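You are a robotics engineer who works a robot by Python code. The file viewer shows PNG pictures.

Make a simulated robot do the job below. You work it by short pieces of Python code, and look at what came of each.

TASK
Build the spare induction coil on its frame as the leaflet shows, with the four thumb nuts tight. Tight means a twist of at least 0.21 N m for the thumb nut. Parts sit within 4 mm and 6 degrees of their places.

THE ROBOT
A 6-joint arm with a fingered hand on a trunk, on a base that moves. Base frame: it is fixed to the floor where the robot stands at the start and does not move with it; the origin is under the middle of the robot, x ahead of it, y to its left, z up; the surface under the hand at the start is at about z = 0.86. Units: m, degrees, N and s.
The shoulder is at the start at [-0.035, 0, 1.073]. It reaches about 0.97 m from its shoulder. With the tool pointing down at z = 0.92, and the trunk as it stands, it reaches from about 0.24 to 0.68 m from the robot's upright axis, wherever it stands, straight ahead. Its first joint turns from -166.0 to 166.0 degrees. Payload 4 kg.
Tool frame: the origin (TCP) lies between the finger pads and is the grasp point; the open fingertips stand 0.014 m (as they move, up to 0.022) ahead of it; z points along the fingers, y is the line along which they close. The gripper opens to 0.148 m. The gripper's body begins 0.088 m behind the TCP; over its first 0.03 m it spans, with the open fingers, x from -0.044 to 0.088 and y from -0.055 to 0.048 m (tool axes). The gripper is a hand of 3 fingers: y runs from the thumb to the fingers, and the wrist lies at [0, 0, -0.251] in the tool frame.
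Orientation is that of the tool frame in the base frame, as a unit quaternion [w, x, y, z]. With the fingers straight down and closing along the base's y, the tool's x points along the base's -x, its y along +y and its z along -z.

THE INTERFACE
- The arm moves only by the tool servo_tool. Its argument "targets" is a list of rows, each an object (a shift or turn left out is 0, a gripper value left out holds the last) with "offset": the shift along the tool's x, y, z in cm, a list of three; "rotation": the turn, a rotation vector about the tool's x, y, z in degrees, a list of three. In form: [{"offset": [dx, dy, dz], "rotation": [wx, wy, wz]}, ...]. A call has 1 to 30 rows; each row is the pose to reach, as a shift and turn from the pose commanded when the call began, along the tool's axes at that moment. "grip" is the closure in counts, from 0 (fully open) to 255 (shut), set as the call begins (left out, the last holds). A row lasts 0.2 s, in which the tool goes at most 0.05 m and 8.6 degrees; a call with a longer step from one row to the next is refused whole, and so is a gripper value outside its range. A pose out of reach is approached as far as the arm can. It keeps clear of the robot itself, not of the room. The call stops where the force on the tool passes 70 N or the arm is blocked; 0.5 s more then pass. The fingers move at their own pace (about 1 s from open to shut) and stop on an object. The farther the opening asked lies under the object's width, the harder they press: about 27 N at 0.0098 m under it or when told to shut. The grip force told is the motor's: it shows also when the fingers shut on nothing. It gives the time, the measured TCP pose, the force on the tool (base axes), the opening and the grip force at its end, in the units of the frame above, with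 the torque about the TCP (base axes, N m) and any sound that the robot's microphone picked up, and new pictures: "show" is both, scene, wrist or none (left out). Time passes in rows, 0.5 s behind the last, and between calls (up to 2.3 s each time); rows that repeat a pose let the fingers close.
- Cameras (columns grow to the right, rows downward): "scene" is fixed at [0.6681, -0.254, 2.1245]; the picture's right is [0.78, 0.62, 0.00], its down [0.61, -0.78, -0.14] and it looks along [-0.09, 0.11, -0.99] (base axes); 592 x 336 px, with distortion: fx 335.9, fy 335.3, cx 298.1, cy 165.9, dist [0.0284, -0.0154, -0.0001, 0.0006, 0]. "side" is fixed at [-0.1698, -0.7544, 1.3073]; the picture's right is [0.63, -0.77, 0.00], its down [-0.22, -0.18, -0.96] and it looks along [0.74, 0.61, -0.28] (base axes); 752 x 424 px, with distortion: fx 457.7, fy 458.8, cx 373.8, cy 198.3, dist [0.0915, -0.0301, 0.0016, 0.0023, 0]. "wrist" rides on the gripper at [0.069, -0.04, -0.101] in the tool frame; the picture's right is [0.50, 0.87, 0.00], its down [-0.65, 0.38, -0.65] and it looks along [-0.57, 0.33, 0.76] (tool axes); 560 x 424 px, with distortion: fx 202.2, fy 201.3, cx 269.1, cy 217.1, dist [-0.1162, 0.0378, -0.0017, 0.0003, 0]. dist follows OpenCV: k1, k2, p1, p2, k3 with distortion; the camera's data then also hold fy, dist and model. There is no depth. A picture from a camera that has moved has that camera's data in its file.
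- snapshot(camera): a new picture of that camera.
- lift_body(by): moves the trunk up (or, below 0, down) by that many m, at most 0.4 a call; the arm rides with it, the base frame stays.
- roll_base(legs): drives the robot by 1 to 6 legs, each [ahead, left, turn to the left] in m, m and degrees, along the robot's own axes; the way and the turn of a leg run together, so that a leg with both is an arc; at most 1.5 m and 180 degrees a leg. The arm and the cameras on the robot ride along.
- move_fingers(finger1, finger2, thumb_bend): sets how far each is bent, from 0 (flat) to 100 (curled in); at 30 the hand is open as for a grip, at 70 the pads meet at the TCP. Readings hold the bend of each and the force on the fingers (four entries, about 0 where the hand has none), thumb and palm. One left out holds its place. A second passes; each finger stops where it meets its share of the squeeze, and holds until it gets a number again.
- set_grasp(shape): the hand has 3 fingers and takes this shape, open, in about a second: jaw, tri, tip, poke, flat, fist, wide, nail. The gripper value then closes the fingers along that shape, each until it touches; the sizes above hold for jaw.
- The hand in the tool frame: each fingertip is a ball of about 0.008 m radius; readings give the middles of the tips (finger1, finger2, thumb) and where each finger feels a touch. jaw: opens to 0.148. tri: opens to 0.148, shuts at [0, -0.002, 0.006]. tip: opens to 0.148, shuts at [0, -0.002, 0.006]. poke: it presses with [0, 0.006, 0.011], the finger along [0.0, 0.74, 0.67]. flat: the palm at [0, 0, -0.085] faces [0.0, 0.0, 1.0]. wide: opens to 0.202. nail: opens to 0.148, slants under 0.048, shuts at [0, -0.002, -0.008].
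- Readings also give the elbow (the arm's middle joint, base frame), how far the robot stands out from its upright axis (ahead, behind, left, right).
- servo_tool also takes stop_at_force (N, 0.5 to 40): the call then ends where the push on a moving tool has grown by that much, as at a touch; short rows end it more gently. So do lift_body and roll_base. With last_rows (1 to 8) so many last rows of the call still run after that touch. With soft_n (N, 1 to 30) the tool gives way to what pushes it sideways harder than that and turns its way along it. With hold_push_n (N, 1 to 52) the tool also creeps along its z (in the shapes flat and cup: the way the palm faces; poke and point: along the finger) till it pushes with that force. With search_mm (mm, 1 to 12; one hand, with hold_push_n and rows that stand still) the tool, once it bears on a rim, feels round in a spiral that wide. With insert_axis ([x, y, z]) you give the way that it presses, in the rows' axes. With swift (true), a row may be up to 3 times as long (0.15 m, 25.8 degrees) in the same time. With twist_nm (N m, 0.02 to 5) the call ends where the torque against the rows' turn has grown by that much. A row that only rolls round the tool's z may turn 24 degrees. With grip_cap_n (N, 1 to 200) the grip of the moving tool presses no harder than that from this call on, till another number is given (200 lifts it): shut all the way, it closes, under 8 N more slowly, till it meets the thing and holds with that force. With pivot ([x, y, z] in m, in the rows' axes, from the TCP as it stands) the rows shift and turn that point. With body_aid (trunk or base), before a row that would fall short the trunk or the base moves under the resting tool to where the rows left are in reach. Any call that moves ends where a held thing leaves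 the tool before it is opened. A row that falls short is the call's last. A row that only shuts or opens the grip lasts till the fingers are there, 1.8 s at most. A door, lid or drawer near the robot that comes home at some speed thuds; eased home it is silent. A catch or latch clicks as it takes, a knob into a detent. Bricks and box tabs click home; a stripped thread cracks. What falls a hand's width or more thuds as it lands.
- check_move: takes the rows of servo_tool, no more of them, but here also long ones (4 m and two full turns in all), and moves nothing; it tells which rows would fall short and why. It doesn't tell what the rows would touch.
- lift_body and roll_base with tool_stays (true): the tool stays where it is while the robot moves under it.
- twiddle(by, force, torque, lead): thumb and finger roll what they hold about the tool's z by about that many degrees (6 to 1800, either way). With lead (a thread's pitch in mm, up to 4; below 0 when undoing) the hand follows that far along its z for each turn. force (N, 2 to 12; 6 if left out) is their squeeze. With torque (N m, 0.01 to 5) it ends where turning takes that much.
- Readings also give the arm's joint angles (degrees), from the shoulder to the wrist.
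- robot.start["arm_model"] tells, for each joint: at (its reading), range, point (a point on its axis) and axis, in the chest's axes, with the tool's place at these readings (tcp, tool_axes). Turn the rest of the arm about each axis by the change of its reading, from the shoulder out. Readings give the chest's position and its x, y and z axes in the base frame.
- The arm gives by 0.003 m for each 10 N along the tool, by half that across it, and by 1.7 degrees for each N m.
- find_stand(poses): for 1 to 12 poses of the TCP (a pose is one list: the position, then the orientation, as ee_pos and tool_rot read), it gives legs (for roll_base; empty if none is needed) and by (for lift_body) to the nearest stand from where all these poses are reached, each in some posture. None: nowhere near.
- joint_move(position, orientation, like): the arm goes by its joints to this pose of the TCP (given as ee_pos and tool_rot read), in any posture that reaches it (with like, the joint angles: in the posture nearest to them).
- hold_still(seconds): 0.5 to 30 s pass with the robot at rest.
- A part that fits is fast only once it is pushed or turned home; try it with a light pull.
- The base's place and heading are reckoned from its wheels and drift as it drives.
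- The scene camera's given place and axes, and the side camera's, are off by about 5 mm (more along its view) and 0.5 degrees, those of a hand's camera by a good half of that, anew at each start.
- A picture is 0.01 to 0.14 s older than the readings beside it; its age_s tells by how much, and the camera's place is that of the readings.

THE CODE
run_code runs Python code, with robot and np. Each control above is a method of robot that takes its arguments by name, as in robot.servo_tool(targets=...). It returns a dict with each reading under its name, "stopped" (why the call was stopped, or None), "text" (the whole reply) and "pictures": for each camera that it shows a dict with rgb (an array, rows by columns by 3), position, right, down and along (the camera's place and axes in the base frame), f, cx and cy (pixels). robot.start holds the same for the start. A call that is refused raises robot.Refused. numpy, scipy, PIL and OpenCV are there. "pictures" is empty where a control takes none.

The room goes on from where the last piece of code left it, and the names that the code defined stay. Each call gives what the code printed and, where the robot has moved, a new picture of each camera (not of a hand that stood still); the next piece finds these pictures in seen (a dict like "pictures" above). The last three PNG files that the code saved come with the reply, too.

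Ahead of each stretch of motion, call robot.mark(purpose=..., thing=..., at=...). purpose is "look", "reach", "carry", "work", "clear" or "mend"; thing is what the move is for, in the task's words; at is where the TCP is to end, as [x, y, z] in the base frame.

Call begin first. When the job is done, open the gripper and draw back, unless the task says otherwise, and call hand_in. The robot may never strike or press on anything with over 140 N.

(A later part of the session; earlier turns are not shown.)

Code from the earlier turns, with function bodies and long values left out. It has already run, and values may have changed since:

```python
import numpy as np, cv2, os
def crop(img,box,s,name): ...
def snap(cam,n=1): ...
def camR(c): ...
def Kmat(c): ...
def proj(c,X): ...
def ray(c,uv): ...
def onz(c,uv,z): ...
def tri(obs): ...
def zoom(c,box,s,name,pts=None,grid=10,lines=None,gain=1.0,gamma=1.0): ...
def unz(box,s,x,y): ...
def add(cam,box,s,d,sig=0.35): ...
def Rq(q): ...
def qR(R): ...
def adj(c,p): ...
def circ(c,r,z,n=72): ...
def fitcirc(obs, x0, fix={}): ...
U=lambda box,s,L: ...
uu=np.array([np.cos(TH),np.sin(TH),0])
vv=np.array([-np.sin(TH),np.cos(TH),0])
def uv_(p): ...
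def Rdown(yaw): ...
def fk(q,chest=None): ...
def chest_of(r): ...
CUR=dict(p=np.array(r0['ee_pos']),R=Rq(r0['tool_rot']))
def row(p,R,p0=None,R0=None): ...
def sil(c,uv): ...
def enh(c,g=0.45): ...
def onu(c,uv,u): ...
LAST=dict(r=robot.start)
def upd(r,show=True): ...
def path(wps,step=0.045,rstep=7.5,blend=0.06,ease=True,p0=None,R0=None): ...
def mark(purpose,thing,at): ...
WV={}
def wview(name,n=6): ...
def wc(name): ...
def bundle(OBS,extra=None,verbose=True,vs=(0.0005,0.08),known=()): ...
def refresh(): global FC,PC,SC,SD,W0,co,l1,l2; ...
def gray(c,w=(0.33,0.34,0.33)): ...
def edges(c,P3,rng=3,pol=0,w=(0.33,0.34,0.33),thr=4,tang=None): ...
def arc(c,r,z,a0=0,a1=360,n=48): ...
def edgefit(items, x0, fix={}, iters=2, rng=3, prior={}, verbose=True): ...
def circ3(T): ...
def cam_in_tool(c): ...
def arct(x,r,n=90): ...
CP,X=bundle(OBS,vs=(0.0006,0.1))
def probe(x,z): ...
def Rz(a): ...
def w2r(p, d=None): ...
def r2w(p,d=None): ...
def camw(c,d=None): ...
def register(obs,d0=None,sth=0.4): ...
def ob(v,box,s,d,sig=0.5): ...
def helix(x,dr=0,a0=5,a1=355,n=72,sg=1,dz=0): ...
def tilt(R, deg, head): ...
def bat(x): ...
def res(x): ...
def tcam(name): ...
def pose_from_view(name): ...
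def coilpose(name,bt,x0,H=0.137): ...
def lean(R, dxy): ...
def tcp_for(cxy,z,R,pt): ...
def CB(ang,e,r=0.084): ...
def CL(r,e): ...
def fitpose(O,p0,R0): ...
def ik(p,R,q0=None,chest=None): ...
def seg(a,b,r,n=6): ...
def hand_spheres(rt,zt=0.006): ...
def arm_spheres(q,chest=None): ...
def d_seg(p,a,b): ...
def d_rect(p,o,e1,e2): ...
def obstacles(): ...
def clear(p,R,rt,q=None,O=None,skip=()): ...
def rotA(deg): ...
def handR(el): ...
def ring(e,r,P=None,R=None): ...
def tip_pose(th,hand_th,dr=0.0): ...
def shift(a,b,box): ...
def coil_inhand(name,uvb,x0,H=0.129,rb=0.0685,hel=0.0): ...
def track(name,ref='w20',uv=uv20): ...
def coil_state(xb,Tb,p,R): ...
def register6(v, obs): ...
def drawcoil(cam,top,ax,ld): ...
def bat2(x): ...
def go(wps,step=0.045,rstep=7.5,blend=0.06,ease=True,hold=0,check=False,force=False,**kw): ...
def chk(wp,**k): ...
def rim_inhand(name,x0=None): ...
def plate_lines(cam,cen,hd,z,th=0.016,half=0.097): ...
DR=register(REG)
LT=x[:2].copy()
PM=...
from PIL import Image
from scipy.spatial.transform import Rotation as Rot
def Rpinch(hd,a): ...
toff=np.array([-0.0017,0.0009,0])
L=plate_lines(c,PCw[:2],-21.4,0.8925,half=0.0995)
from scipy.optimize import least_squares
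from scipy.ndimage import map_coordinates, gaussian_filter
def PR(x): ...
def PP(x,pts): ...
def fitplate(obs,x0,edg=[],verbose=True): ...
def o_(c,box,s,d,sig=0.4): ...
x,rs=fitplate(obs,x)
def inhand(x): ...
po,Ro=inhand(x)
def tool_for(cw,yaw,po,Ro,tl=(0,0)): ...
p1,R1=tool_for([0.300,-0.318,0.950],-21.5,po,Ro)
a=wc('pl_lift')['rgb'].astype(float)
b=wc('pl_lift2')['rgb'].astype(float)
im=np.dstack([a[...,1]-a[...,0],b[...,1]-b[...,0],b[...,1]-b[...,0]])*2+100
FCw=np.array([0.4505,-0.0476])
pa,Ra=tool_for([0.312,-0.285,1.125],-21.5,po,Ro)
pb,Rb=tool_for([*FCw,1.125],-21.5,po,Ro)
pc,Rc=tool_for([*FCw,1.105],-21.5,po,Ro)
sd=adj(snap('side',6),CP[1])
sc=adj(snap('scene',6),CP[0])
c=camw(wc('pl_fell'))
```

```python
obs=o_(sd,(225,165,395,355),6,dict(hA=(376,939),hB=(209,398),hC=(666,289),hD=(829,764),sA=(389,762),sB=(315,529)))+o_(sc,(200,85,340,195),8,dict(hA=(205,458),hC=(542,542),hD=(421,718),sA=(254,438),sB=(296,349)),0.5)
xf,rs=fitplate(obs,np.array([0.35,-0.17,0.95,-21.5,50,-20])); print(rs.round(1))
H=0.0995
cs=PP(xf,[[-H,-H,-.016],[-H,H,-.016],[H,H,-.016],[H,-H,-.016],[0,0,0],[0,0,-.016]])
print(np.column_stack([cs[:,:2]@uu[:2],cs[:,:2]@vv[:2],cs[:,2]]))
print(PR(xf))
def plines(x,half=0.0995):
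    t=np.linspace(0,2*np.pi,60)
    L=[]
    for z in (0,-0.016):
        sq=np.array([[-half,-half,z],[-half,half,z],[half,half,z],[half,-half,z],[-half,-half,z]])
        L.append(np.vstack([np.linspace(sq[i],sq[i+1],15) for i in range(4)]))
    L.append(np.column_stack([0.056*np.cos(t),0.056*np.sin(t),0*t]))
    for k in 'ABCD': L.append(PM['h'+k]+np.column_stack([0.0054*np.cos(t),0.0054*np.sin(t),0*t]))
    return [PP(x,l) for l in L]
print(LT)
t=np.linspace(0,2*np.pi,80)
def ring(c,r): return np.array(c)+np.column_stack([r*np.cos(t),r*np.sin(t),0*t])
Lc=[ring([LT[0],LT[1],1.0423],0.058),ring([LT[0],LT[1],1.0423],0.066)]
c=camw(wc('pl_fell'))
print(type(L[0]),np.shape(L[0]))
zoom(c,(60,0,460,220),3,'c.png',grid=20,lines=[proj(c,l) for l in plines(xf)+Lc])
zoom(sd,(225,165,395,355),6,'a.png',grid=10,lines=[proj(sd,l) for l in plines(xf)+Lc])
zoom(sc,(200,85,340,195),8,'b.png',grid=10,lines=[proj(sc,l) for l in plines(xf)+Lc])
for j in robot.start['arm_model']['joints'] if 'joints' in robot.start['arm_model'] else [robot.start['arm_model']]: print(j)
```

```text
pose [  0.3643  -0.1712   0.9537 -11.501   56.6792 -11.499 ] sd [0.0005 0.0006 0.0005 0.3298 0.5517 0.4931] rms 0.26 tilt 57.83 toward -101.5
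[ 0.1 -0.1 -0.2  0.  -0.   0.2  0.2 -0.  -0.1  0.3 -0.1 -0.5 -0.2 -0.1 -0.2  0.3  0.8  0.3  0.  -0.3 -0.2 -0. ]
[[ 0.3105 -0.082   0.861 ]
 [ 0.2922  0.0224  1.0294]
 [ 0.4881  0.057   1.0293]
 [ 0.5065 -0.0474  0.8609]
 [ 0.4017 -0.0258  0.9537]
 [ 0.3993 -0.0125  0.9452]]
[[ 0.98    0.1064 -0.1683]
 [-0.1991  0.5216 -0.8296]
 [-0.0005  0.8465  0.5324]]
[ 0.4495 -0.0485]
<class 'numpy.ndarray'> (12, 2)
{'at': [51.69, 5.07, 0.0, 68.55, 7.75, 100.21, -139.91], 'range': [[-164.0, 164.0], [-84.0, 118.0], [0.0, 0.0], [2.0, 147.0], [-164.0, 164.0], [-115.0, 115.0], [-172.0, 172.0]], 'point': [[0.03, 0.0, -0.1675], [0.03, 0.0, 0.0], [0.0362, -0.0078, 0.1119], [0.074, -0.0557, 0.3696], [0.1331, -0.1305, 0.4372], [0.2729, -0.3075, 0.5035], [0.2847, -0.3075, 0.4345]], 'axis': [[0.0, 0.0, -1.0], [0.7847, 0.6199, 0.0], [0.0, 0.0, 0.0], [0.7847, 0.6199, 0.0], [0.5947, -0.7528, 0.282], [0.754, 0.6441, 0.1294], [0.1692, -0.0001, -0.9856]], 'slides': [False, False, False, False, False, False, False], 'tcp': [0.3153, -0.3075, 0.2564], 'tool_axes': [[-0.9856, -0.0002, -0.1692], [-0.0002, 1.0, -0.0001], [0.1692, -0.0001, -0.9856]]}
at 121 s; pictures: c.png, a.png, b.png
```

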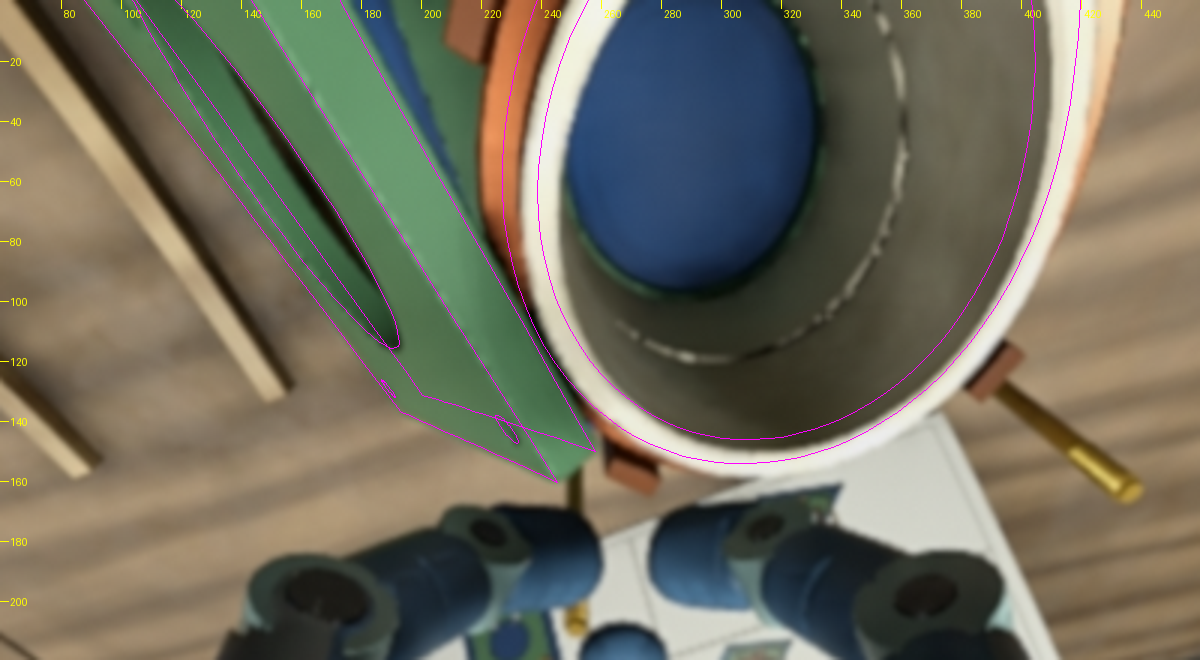

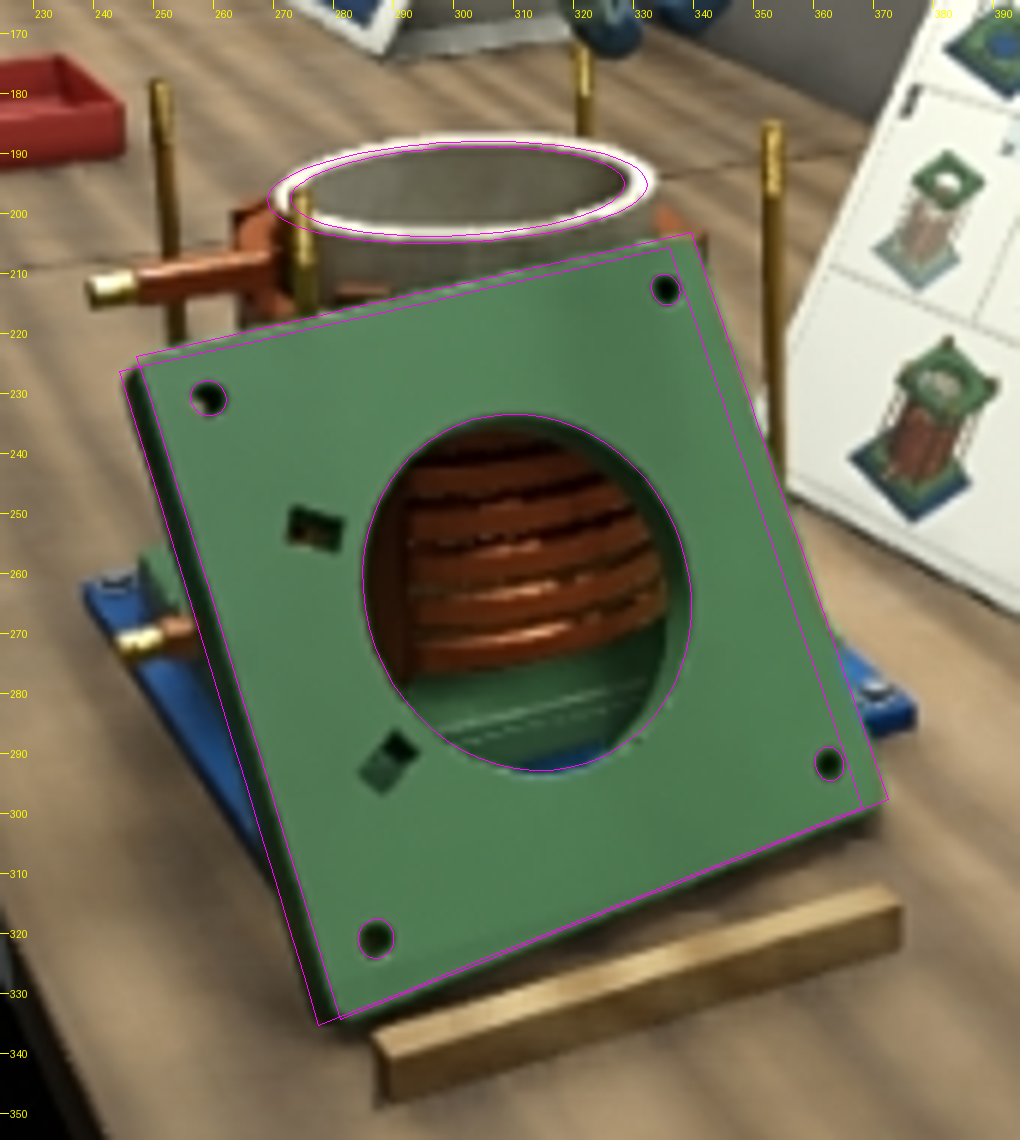

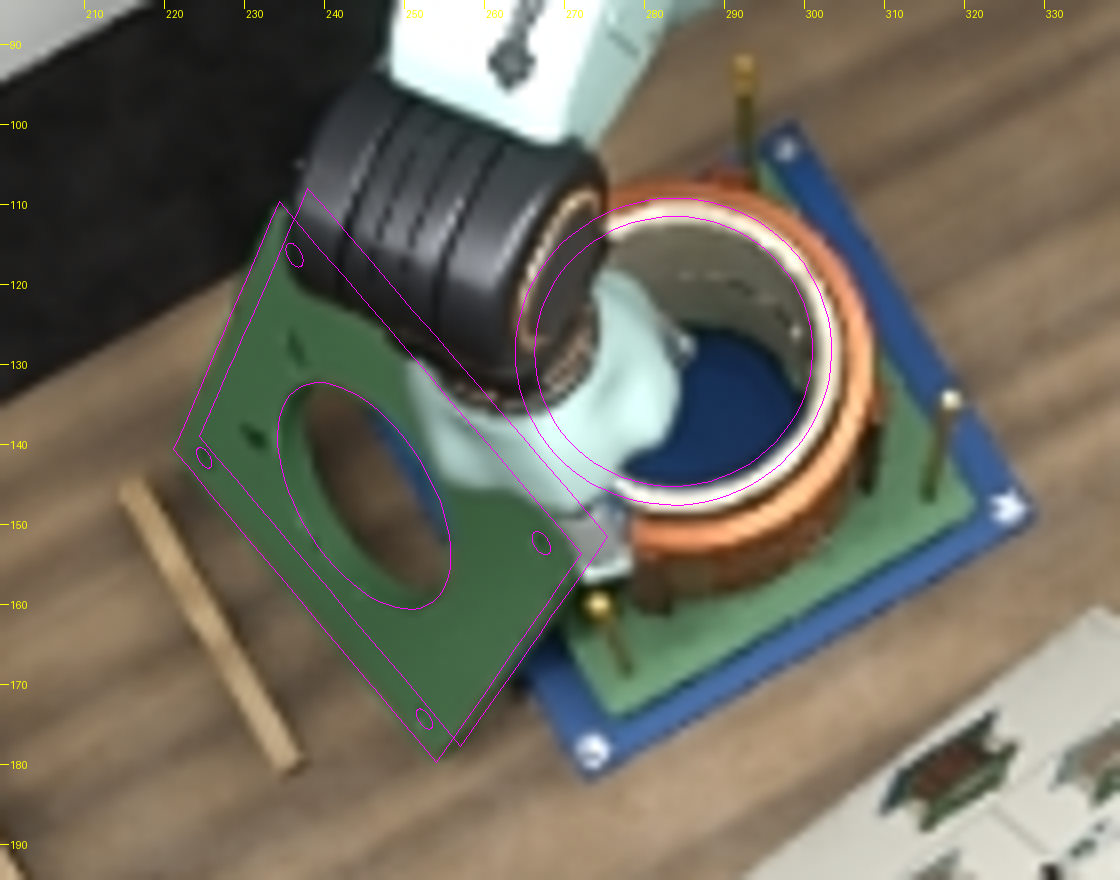

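```python
print(list(WV.keys()))
c=wc('pl_fell')
zoom(c,(120,150,420,330),4,'a.png',grid=10,gamma=0.6)
sd=adj(snap('side',8),CP[1])
zoom(sd,(285,80,375,185),10,'b.png',grid=5,gamma=0.7)
zoom(sd,(260,215,360,305),10,'c.png',grid=5,gamma=0.55)
```

```text
['w1', 'w2', 'w3', 'w4', 'w5', 'w6', 'w7', 'w8', 'w9', 'w10', 'w11', 'w12', 'w13', 'w14', 'w15', 'w16', 'w17', 'w18', 'w19', 'w20', 'w21', 'w22', 'w23', 'w24', 'w25', 'w26', 'w27', 'w28', 'w29', 'w30', 'w31', 'w32', 'w33', 'w34', 'w35', 'pl_hover', 'pl_grip', 'pl_lift', 'pl_lift2', 'pl_over', 'pl_fell']
at 121 s; pictures: a.png, b.png, c.png
```

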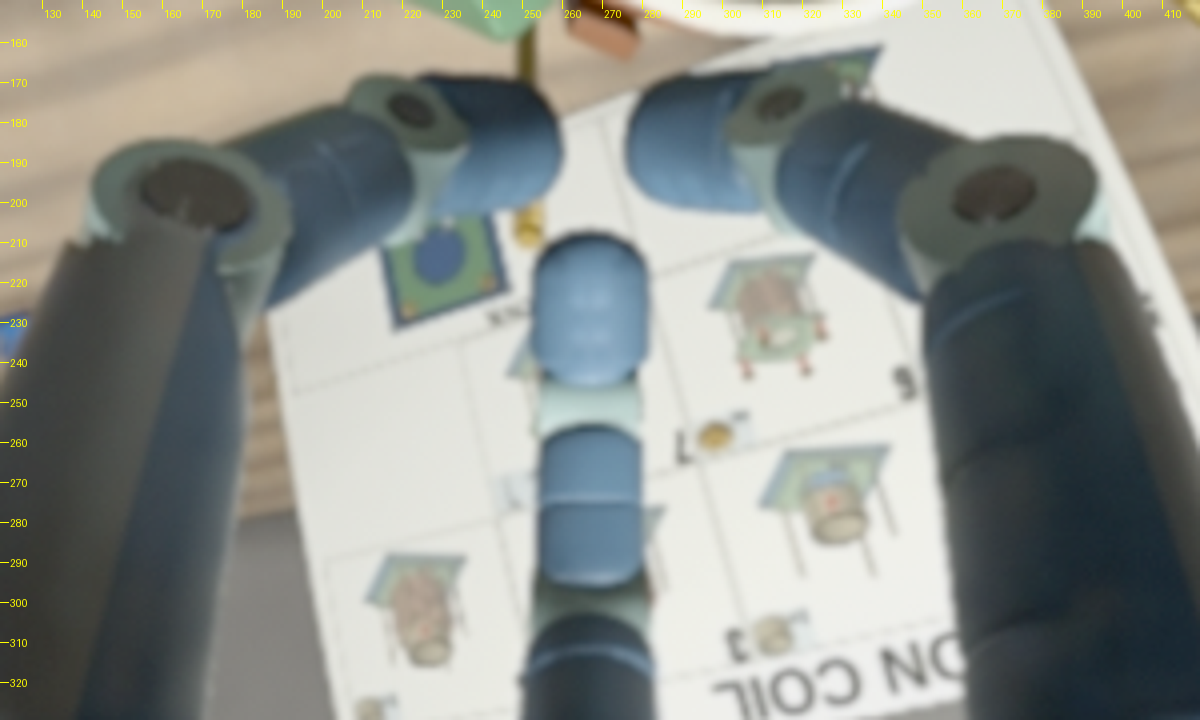

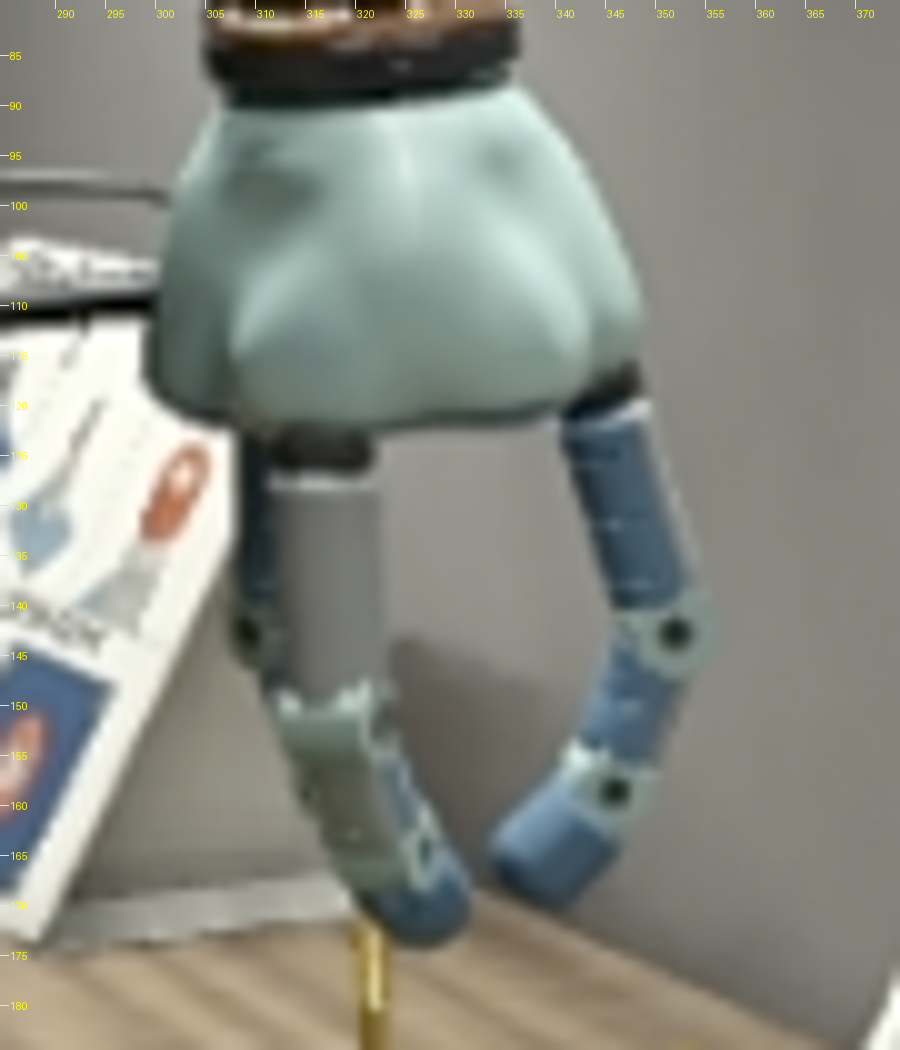

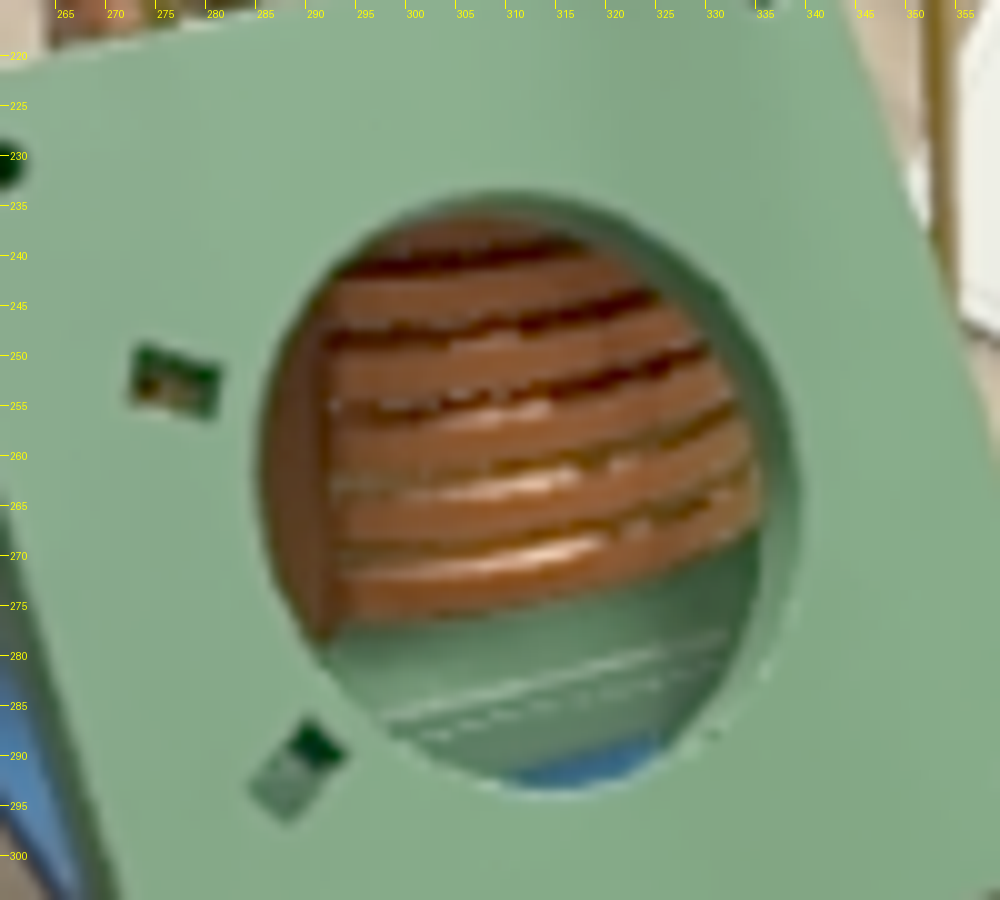

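```python
tc=tcam('pl_fell')
def pin(cam,uv,ang,w,side):
    # finger plane at heading ang (tool frame); pin face offset w along +-normal
    a=np.radians(ang); e=np.array([np.cos(a),np.sin(a),0]); n=np.array([-np.sin(a),np.cos(a),0])*side
    o=np.array(cam['position']); d=ray(cam,np.array(uv)); d=np.array(d).reshape(-1)[-3:]
    s=(w-o@n)/(d@n); P=o+s*d
    return np.round([P@e,P[2]],4)
bx=(120,150,420,330)
for w in (0.008,0.009,0.010):
    print(w,'thumb',pin(tc,unz(bx,4,195,196),-90,w,1),pin(tc,unz(bx,4,412,110),-90,w,1),'f1',pin(tc,unz(bx,4,995,194),30,w,-1),pin(tc,unz(bx,4,780,104),30,w,-1))
    print('   r=.033 thumb',pin(tc,(120.3,189.8),-90,w,1),pin(tc,(196.3,172.3),-90,w,1),'f1',pin(tc,(403.8,191.8),30,w,-1),pin(tc,(346.8,161.8),30,w,-1))
# side camera in the tool frame
Rr=CUR['R']; pr=CUR['p']
st=dict(sd); o=w2r(np.array(sd['position'])); 
for k in ('right','down','along'): st[k]=Rr.T@(w2r(np.array(sd['position'])+np.array(sd[k]))-o)
st['position']=Rr.T@(o-pr)
bx=(285,80,375,185)
for w in (0.009,):
    print('f2',pin(st,unz(bx,10,675,633),150,w,1),pin(st,unz(bx,10,615,791),150,w,1),'outer',pin(st,unz(bx,10,716,628),150,w*0.5,1),'tip',pin(st,unz(bx,10,538,860),150,0,1),'base',pin(st,unz(bx,10,595,360),150,0,1))
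print(LAST['r']['fingertips'])
```

```text
0.008 thumb [ 0.0473 -0.0371] [ 0.0306 -0.0064] f1 [ 0.0494 -0.0382] [ 0.0334 -0.0072]
   r=.033 thumb [ 0.0625 -0.0423] [ 0.0431 -0.0125] f1 [ 0.0607 -0.0422] [ 0.0502 -0.0083]
0.009 thumb [ 0.0471 -0.0382] [ 0.0307 -0.008 ] f1 [ 0.0492 -0.0393] [ 0.0335 -0.0088]
   r=.033 thumb [ 0.062  -0.0433] [ 0.0429 -0.014 ] f1 [ 0.0603 -0.0433] [ 0.05   -0.0099]
0.01 thumb [ 0.0469 -0.0393] [ 0.0308 -0.0096] f1 [ 0.049  -0.0404] [ 0.0336 -0.0105]
   r=.033 thumb [ 0.0616 -0.0443] [ 0.0428 -0.0155] f1 [ 0.0599 -0.0443] [ 0.0498 -0.0116]
f2 [ 0.0466 -0.0408] [ 0.0316 -0.0102] outer [ 0.0557 -0.0396] tip [0.016  0.0046] base [ 0.037  -0.0944]
[[0.0122, 0.0079, 0.0052], [-0.0143, 0.0093, 0.006], [-0.0002, -0.0093, 0.0054]]
at 121 s; pictures: none, as the robot has not moved
```

```python
def Rw2r(Rm,at):
    o=w2r(np.array(at,float)); return np.column_stack([w2r(np.array(at,float)+Rm[:,i])-o for i in range(3)])
Rp=PR(xf)
Rbase=np.column_stack([-Rp[:,0],Rp[:,1],-Rp[:,2]])   # tool y = plate +Y (up the slope)
print(np.linalg.det(Rbase))
cu=PP(xf,[[0,0,-0.016]])[0]
def ins_pose(depth,dt=0,roll=0):
    # depth: tool z of the plate's underside centre ; dt: lean toward vertical
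    R=Rot.from_rotvec(-np.radians(dt)*Rp[:,0]).as_matrix()@Rbase@Rot.from_euler('z',roll,degrees=True).as_matrix()
    Rr=Rw2r(R,cu)
    return w2r(cu.copy())-Rr@(np.array([0,0,depth])+toff),Rr
for dt in (0,4,8,12,20):
    for depth in (-0.043,-0.02,0.0,0.03,0.05):
        p,R=ins_pose(depth,dt)
        q,e=ik(p,R)
        print(dt,depth,np.round(p,3),np.round(R[:,2],2),np.round(q,0),round(float(e),4))
```

```text
1.0000000000000004
0 -0.043 [ 0.375 -0.118  0.922] [ 0.17  0.83 -0.53] [  84.   52.    0.   75.   22.  110. -172.] 0.0
0 -0.02 [ 0.371 -0.137  0.934] [ 0.17  0.83 -0.53] [  85.   54.    0.   69.   21.  114. -171.] 0.0
0 0.0 [ 0.368 -0.154  0.944] [ 0.17  0.83 -0.53] [  86.   56.    0.   63.   22.  118. -170.] 0.0
0 0.03 [ 0.362 -0.179  0.96 ] [ 0.17  0.83 -0.53] [  86.   60.    0.   53.   22.  124. -168.] 0.0
0 0.05 [ 0.359 -0.195  0.971] [ 0.17  0.83 -0.53] [  87.   63.    0.   44.   23.  129. -166.] 0.0
4 -0.043 [ 0.374 -0.12   0.919] [ 0.16  0.79 -0.59] [  84.   50.    0.   77.   21.  106. -172.] 0.0
4 -0.02 [ 0.371 -0.138  0.933] [ 0.16  0.79 -0.59] [  85.   51.    0.   71.   21.  110. -171.] 0.0
4 0.0 [ 0.368 -0.154  0.944] [ 0.16  0.79 -0.59] [  86.   53.    0.   66.   21.  114. -170.] 0.0
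4 0.03 [ 0.363 -0.177  0.962] [ 0.16  0.79 -0.59] [  86.   56.    0.   57.   21.  120. -169.] 0.0
4 0.05 [ 0.359 -0.193  0.974] [ 0.16  0.79 -0.59] [  87.   59.    0.   49.   22.  124. -167.] 0.0
8 -0.043 [ 0.374 -0.122  0.917] [ 0.15  0.75 -0.65] [  84.   48.    0.   79.   20.  102. -172.] 0.0
8 -0.02 [ 0.371 -0.139  0.932] [ 0.15  0.75 -0.65] [  85.   49.    0.   74.   20.  106. -171.] 0.0
8 0.0 [ 0.368 -0.154  0.944] [ 0.15  0.75 -0.65] [  86.   50.    0.   69.   20.  109. -171.] 0.0
8 0.03 [ 0.363 -0.176  0.964] [ 0.15  0.75 -0.65] [  86.   53.    0.   61.   20.  115. -169.] 0.0
8 0.05 [ 0.36  -0.191  0.977] [ 0.15  0.75 -0.65] [  87.   55.    0.   54.   21.  119. -168.] 0.0
12 -0.043 [ 0.374 -0.124  0.915] [ 0.14  0.7  -0.7 ] [  84.   45.    0.   82.   20.   98. -172.] 0.0
12 -0.02 [ 0.37  -0.14   0.931] [ 0.14  0.7  -0.7 ] [  85.   46.    0.   77.   20.  102. -172.] 0.0
12 0.0 [ 0.368 -0.154  0.945] [ 0.14  0.7  -0.7 ] [  86.   47.    0.   72.   19.  105. -171.] 0.0
12 0.03 [ 0.363 -0.175  0.965] [ 0.14  0.7  -0.7 ] [  86.   50.    0.   64.   19.  111. -170.] 0.0
12 0.05 [ 0.36  -0.189  0.979] [ 0.14  0.7  -0.7 ] [  87.   52.    0.   59.   20.  115. -169.] 0.0
20 -0.043 [ 0.373 -0.128  0.911] [ 0.12  0.6  -0.79] [  84.   41.    0.   87.   19.   89. -172.] 0.0
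20 -0.02 [ 0.37  -0.142  0.929] [ 0.12  0.6  -0.79] [  85.   41.    0.   83.   19.   93. -172.] 0.0
20 0.0 [ 0.368 -0.154  0.945] [ 0.12  0.6  -0.79] [  85.   42.    0.   79.   18.   96. -171.] 0.0
20 0.03 [ 0.364 -0.172  0.968] [ 0.12  0.6  -0.79] [  86.   43.    0.   72.   18.  102. -170.] 0.0
20 0.05 [ 0.361 -0.184  0.984] [ 0.12  0.6  -0.79] [  87.   44.    0.   67.   18.  105. -170.] 0.0
at 121 s; pictures: none, as the robot has not moved
```

```python
c=camw(wc('pl_fell')); bx=(60,0,460,220)
for nm,pts in dict(A=[(445,45),(483,62),(492,15)],D=[(607,470),(655,492),(660,467)],C=[(968,392),(987,402),(1023,352)],coil=[(480,120),(482,200),(500,260)]).items():
    o=[]
    for q_ in pts:
        P=np.array(onz(c,np.array(unz(bx,3,*q_)),1.029 if nm!='coil' else 1.015)).reshape(-1)[:2]-FCw
        o.append((round(np.linalg.norm(P),4),round(np.degrees(np.arctan2(P@vv[:2],P@uu[:2]))%360,1)))
    print(nm,o)
for roll in (0,60,120,-60):
    p,R=ins_pose(-0.042,3,roll)
    q,e=ik(p,R)
    o=[]
    for a in (30,150,-90):
        tp=r2w(p+R@np.array([0.016*np.cos(np.radians(a)),0.016*np.sin(np.radians(a)),0.006])); P=tp[:2]-FCw
        o.append((round(np.linalg.norm(P)-0.008,4),round(np.degrees(np.arctan2(P@vv[:2],P@uu[:2]))%360),round(tp[2]-0.008,3)))
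    cam=r2w(p+R@np.array([0.08,-0.046,-0.115]))
    print(roll,np.round(q),o,np.round([cam[:2]@uu[:2],cam[:2]@vv[:2],cam[2]],3))
```

```text
A [(np.float64(0.0834), np.float64(232.6)), (np.float64(0.0752), np.float64(232.3)), (np.float64(0.0754), np.float64(226.4))]
D [(np.float64(0.086), np.float64(313.6)), (np.float64(0.0872), np.float64(325.8)), (np.float64(0.078), np.float64(324.5))]
C [(np.float64(0.0864), np.float64(40.9)), (np.float64(0.0949), np.float64(41.9)), (np.float64(0.0923), np.float64(52.3))]
coil [(np.float64(0.0757), np.float64(240.8)), (np.float64(0.0755), np.float64(253.8)), (np.float64(0.0739), np.float64(265.3))]
0 [  84.   50.    0.   76.   21.  107. -172.] [(np.float64(0.103), 237, np.float64(0.915)), (np.float64(0.0864), 250, np.float64(0.915)), (np.float64(0.1055), 247, np.float64(0.896))] [ 0.334 -0.112  0.949]
60 [  84.   50.    0.   77.   21.  107. -112.] [(np.float64(0.0896), 241, np.float64(0.923)), (np.float64(0.0935), 252, np.float64(0.904)), (np.float64(0.1091), 240, np.float64(0.904))] [ 0.325 -0.059  1.026]
120 [ 84.  50.   0.  77.  21. 107. -52.] [(np.float64(0.0841), 250, np.float64(0.918)), (np.float64(0.1031), 247, np.float64(0.898)), (np.float64(0.1006), 237, np.float64(0.918))] [ 0.401 -0.018  1.064]
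-60 [  84.   51.    0.   76.   21.  107. -232.] [(np.float64(0.1094), 241, np.float64(0.901)), (np.float64(0.09), 242, np.float64(0.921)), (np.float64(0.0943), 253, np.float64(0.901))] [ 0.419 -0.125  0.91 ]
at 121 s; pictures: none, as the robot has not moved
```

```python
old_sd=np.array(Image.open('now_side.png')).astype(float); old_sc=np.array(Image.open('now_scene.png')).astype(float)
def up2(c): 
    im=Image.fromarray(c['rgb']); return np.array(im.resize((im.width*2,im.height*2),Image.LANCZOS)).astype(float)
sc=adj(snap('scene',8),CP[0])
def pair(a,b,box,s,name):
    x0,y0,x1,y1=[2*v for v in box]
    A=Image.fromarray(a[y0:y1,x0:x1].astype(np.uint8)).resize(((x1-x0)*s,(y1-y0)*s),Image.BICUBIC)
    B=Image.fromarray(b[y0:y1,x0:x1].astype(np.uint8)).resize(((x1-x0)*s,(y1-y0)*s),Image.BICUBIC)
    ga=np.array(A)[...,0]; gb=np.array(B)[...,0]
    C=np.dstack([ga,gb,gb])
    Image.fromarray(np.hstack([np.array(A),np.array(B),C])).save(name)
pair(old_sd,up2(sd),(232,172,312,285),3,'a.png')
pair(old_sc,up2(sc),(258,90,330,175),4,'b.png')
```

```text
at 121 s; pictures: a.png, b.png
```

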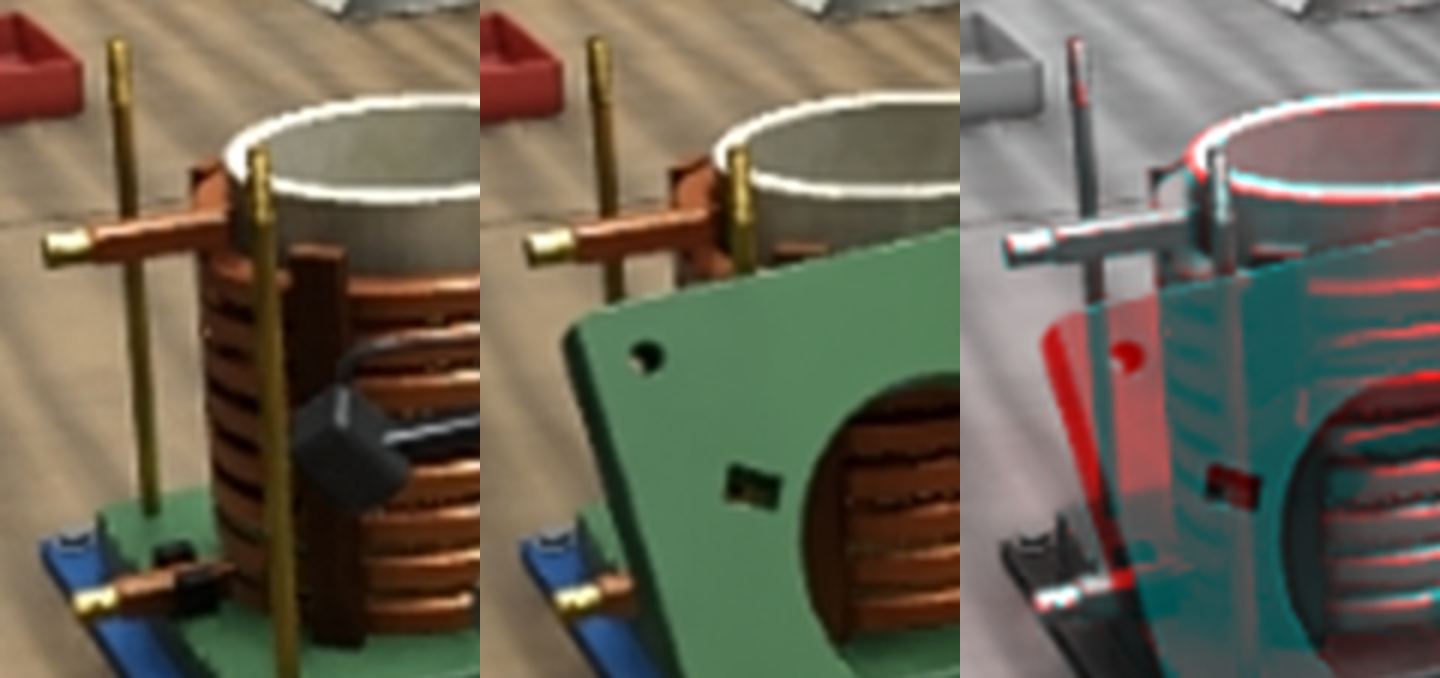

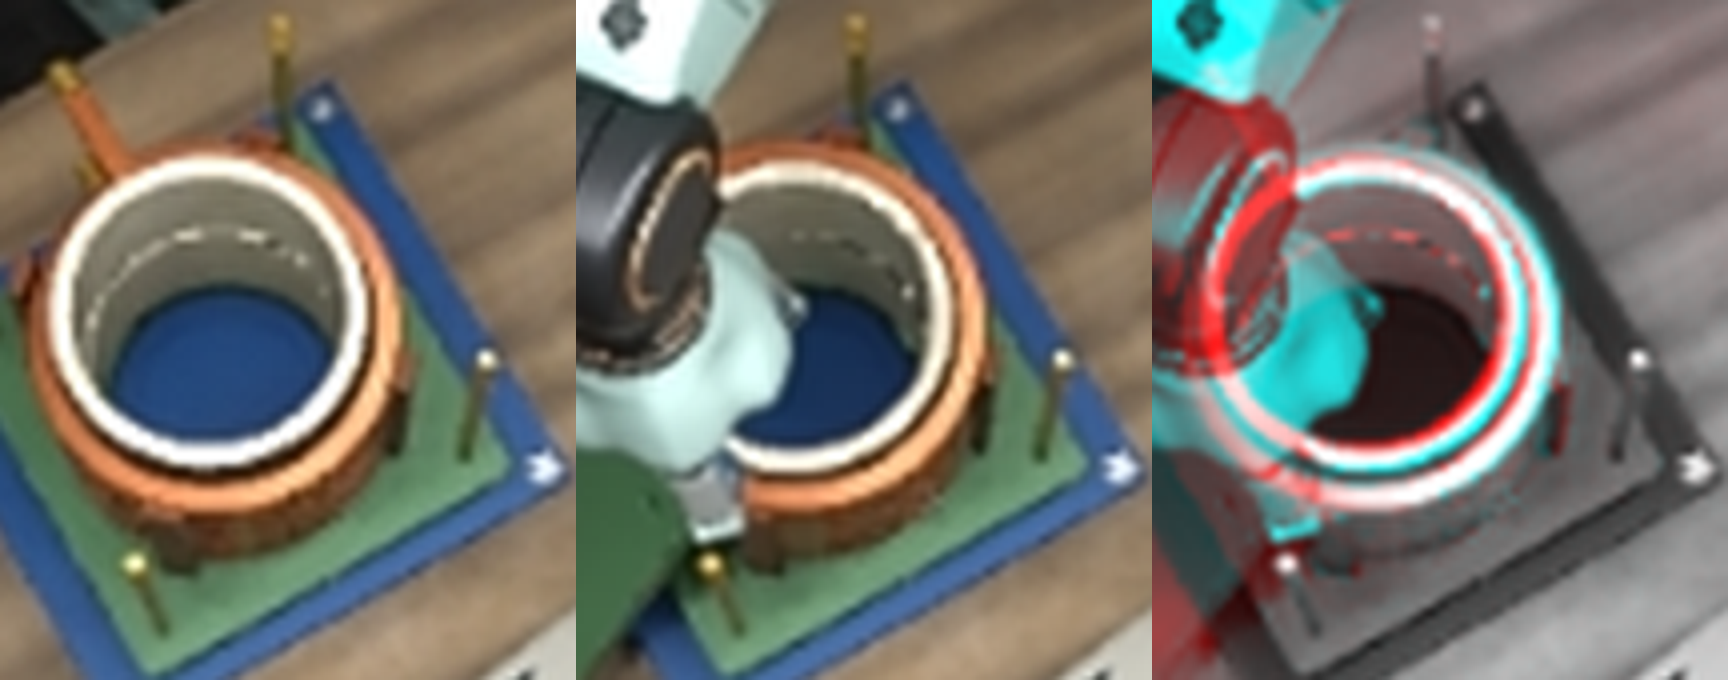

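```python
def img(c): 
    return c['f64'] if 'f64' in c and c['f64'] is not None else c['rgb'].astype(float)
def meas_edges(c,P,chan=(0.33,0.34,0.33),pol=0,rng=3,thr=3,sig=0.6):
    I=gaussian_filter(img(c)@np.array(chan),sig)
    uv=proj(c,P); tg=np.gradient(uv,axis=0); tg/=np.linalg.norm(tg,axis=1)[:,None]+1e-9
    n=np.column_stack([tg[:,1],-tg[:,0]])
    s=np.arange(-rng-0.5,rng+0.51,0.1)
    keep=[];out=[]
    for i in range(len(P)):
        q=uv[i]+s[:,None]*n[i]
        if q.min()<1 or q[:,0].max()>I.shape[1]-2 or q[:,1].max()>I.shape[0]-2: continue
        v=map_coordinates(I,[q[:,1],q[:,0]],order=3,mode='nearest',prefilter=False)
        g=(v[10:]-v[:-10]); ss=s[5:-5]
        gg=np.abs(g) if pol==0 else g*pol
        k=np.argmax(gg)
        if gg[k]<thr or k==0 or k==len(gg)-1: continue
        keep.append(i); out.append(uv[i]+ss[k]*n[i])
    keep=np.array(keep,int)
    return keep,np.array(out).reshape(-1,2),n[keep]
def gfit(model,x0,items,scale,iters=3,pts=None,verbose=True,prior=None):
    # items: (cam, key, kwargs, sigma) ; model(x,key)->Nx3
    x=np.array(x0,float)
    for it in range(iters):
        M=[(c,key,*meas_edges(c,model(x,key),**kw),sg) for c,key,kw,sg in items]
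        def res(x):
            o=[np.sum((proj(c,model(x,key)[k])-uv)*n,axis=1)/sg for c,key,k,uv,n,sg in M if len(k)]
            if pts: o.append(pts(x))
            if prior: o.append(np.array([(x[i]-m)/s_ for i,(m,s_) in prior.items()]))
            return np.concatenate(o)
        s=least_squares(res,x,x_scale=scale,loss='cauchy',f_scale=1.5); x=s.x
    if verbose: print('x',np.round(x,4),'n',[len(m[2]) for m in M],'med|r|',np.median(np.abs(res(x))).round(2),'sd',np.round(np.sqrt(np.diag(np.linalg.pinv(s.jac.T@s.jac))),4))
    return x,M
def arc3(cx,cy,z,r,a0,a1,n=40):
    a=np.radians(np.linspace(a0,a1,n)); return np.column_stack([cx+r*np.cos(a),cy+r*np.sin(a),z+0*a])
def mliner(x,key):
    r=(x[2] if key[0]=='i' else x[3]); return arc3(x[0],x[1],1.0423,r,key[1],key[2])
B=dict(chan=(0,0.3,0.7),rng=2.0)
xl,M=gfit(mliner,[0.4535,-0.047,0.058,0.066],[(sc,('i',-60,150),dict(B,pol=0,rng=1.2),0.3),(sc,('o',-60,150),dict(B,rng=1.2),0.3),(sd,('o',-30,130),dict(B,rng=1.2),0.3),(sd,('o',170,300),dict(B,rng=1.0),0.3)],[.001]*4)
print('liner off',xl[:2]-FCw)
cw_=camw(wc('pl_fell'))
xw,M=gfit(mliner,[0.4535,-0.046,0.058,0.066],[(cw_,('i',-150,110),dict(B,rng=4),0.7),(cw_,('o',-150,110),dict(B,rng=4),0.7)],[.001]*4)
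print('wrist liner off',xw[:2]-FCw)
for k in ('Ct','Dt'): print(k,X[k],proj(cw_,np.array([X[k]])))
zoom(cw_,(200,0,460,220),4,'c.png',grid=10,lines=[proj(cw_,arc3(xw[0],xw[1],1.0423,r_,0,360,100)) for r_ in xw[2:4]]+[proj(cw_,arc3(*FCw,0.8888,0.056,0,360,100))]+[proj(cw_,np.array([X[k],X[k]-[0,0,0.1]])) for k in ('Ct','Dt')],gamma=0.8)
zoom(sc,(258,90,330,175),12,'b.png',grid=5,lines=[proj(sc,arc3(xl[0],xl[1],1.0423,r_,0,360,100)) for r_ in xl[2:4]]+[proj(sc,arc3(*FCw,1.018,0.083,0,360,100))])
```

```text
x [ 0.4532 -0.0483  0.0578  0.0664] n [40, 40, 32, 40] med|r| 0.35 sd [0.0002 0.0002 0.0002 0.0001]
liner off [ 0.0027 -0.0007]
x [ 0.4554 -0.0467  0.0587  0.0671] n [37, 34] med|r| 0.28 sd [0.0001 0.0001 0.0001 0.0001]
wrist liner off [0.0049 0.0009]
Ct [ 0.5575 -0.0011  1.0737] [[433.468 162.839]]
Dt [ 0.497  -0.1546  1.0738] [[249.956 208.155]]
at 121 s; pictures: c.png, b.png
```

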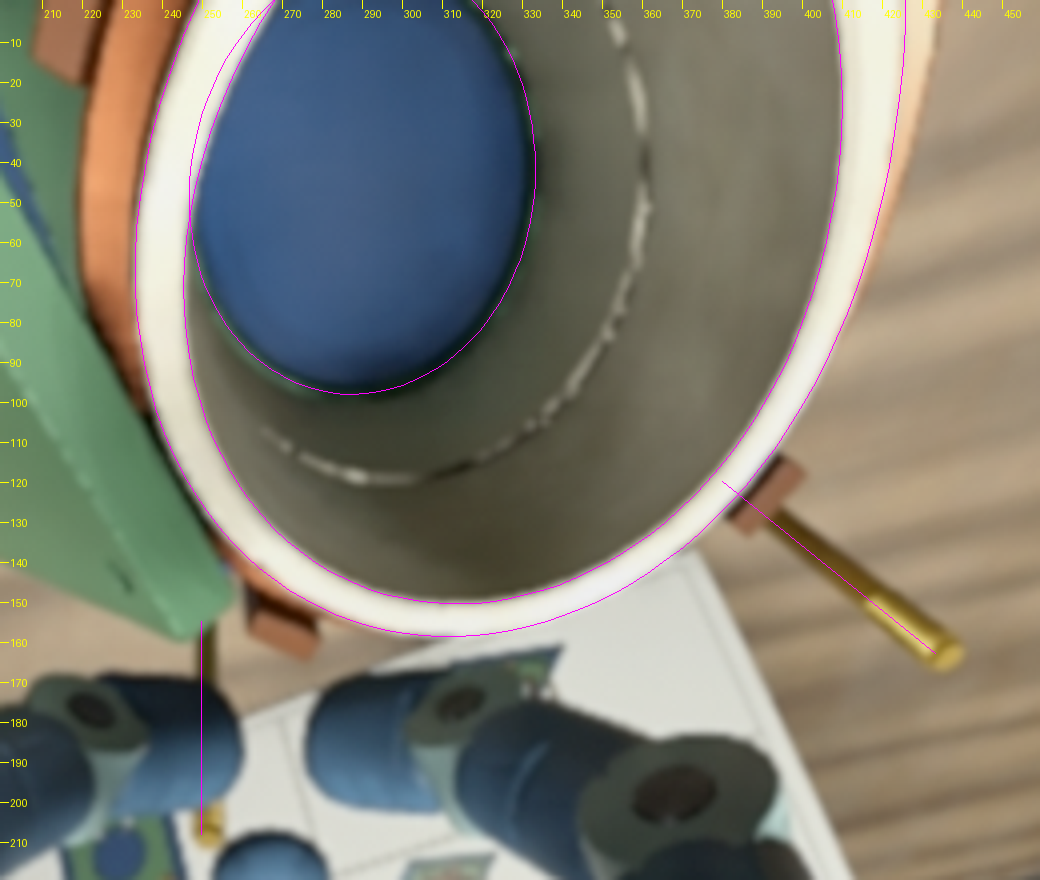

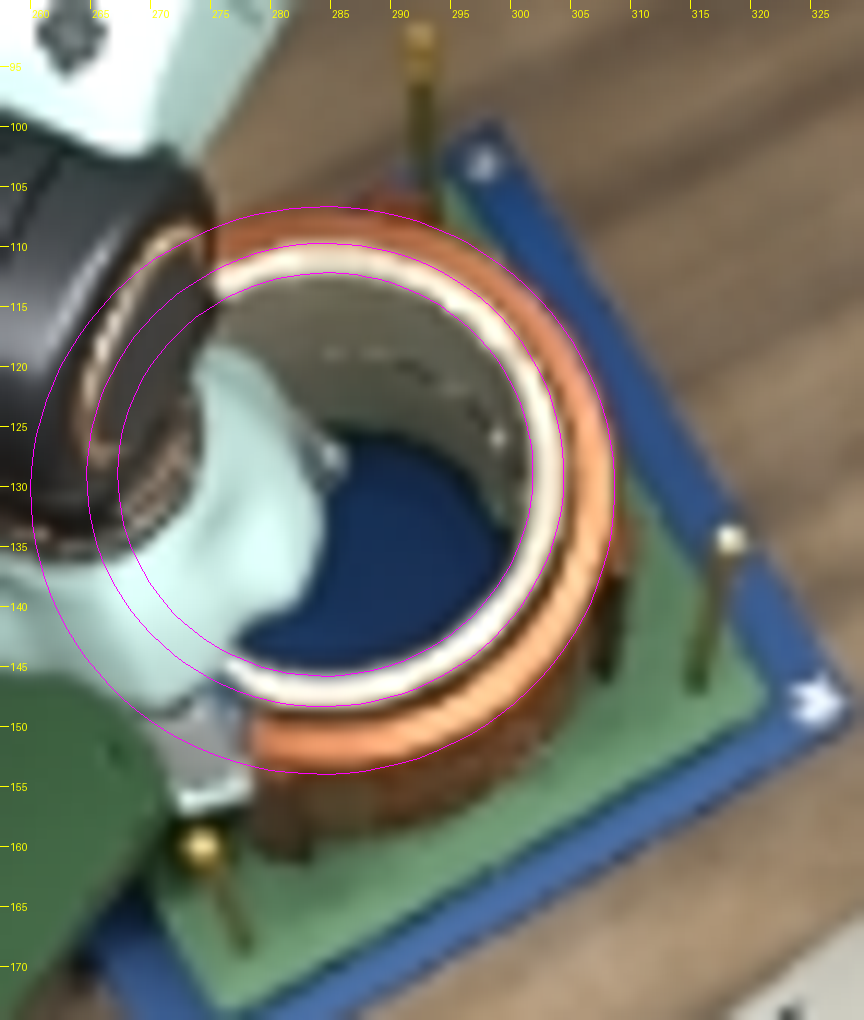

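```python
mark('mend','top plate',ins_pose(-0.042,3,60)[0].tolist())
r=robot.set_grasp(shape='fist'); upd(r)
print(r['fingertips'])
wview('fist',4)
c=wc('fist'); zoom(c,(100,120,440,400),3,'a.png',grid=10,gamma=0.6)
sd=adj(snap('side',8),CP[1])
zoom(sd,(285,80,375,185),10,'b.png',grid=5,gamma=0.7)
```

```text
t 122.3 p [0.4727, -0.1128, 1.1163] yaw 22.98 z-axis [ 0.108   0.0074 -0.9941] F [0.0, 0.2, 0.3] T [-0.02, 0.03, 0.03] w 0.0 gf 0.0 stop None
   q [74.0, 5.4, 0.0, 94.1, 16.5, 76.6, -100.3] bend [85.0, 94.0, 100.0] ff [0.0, 0.0, 0.1, 0.1, 0.1, 0.0]
[[-0.0132, -0.0091, -0.0149], [0.0137, -0.0219, -0.033], [0.0001, 0.0317, -0.0336]]
at 122 s; pictures: scene, wrist, side, a.png, b.png
```

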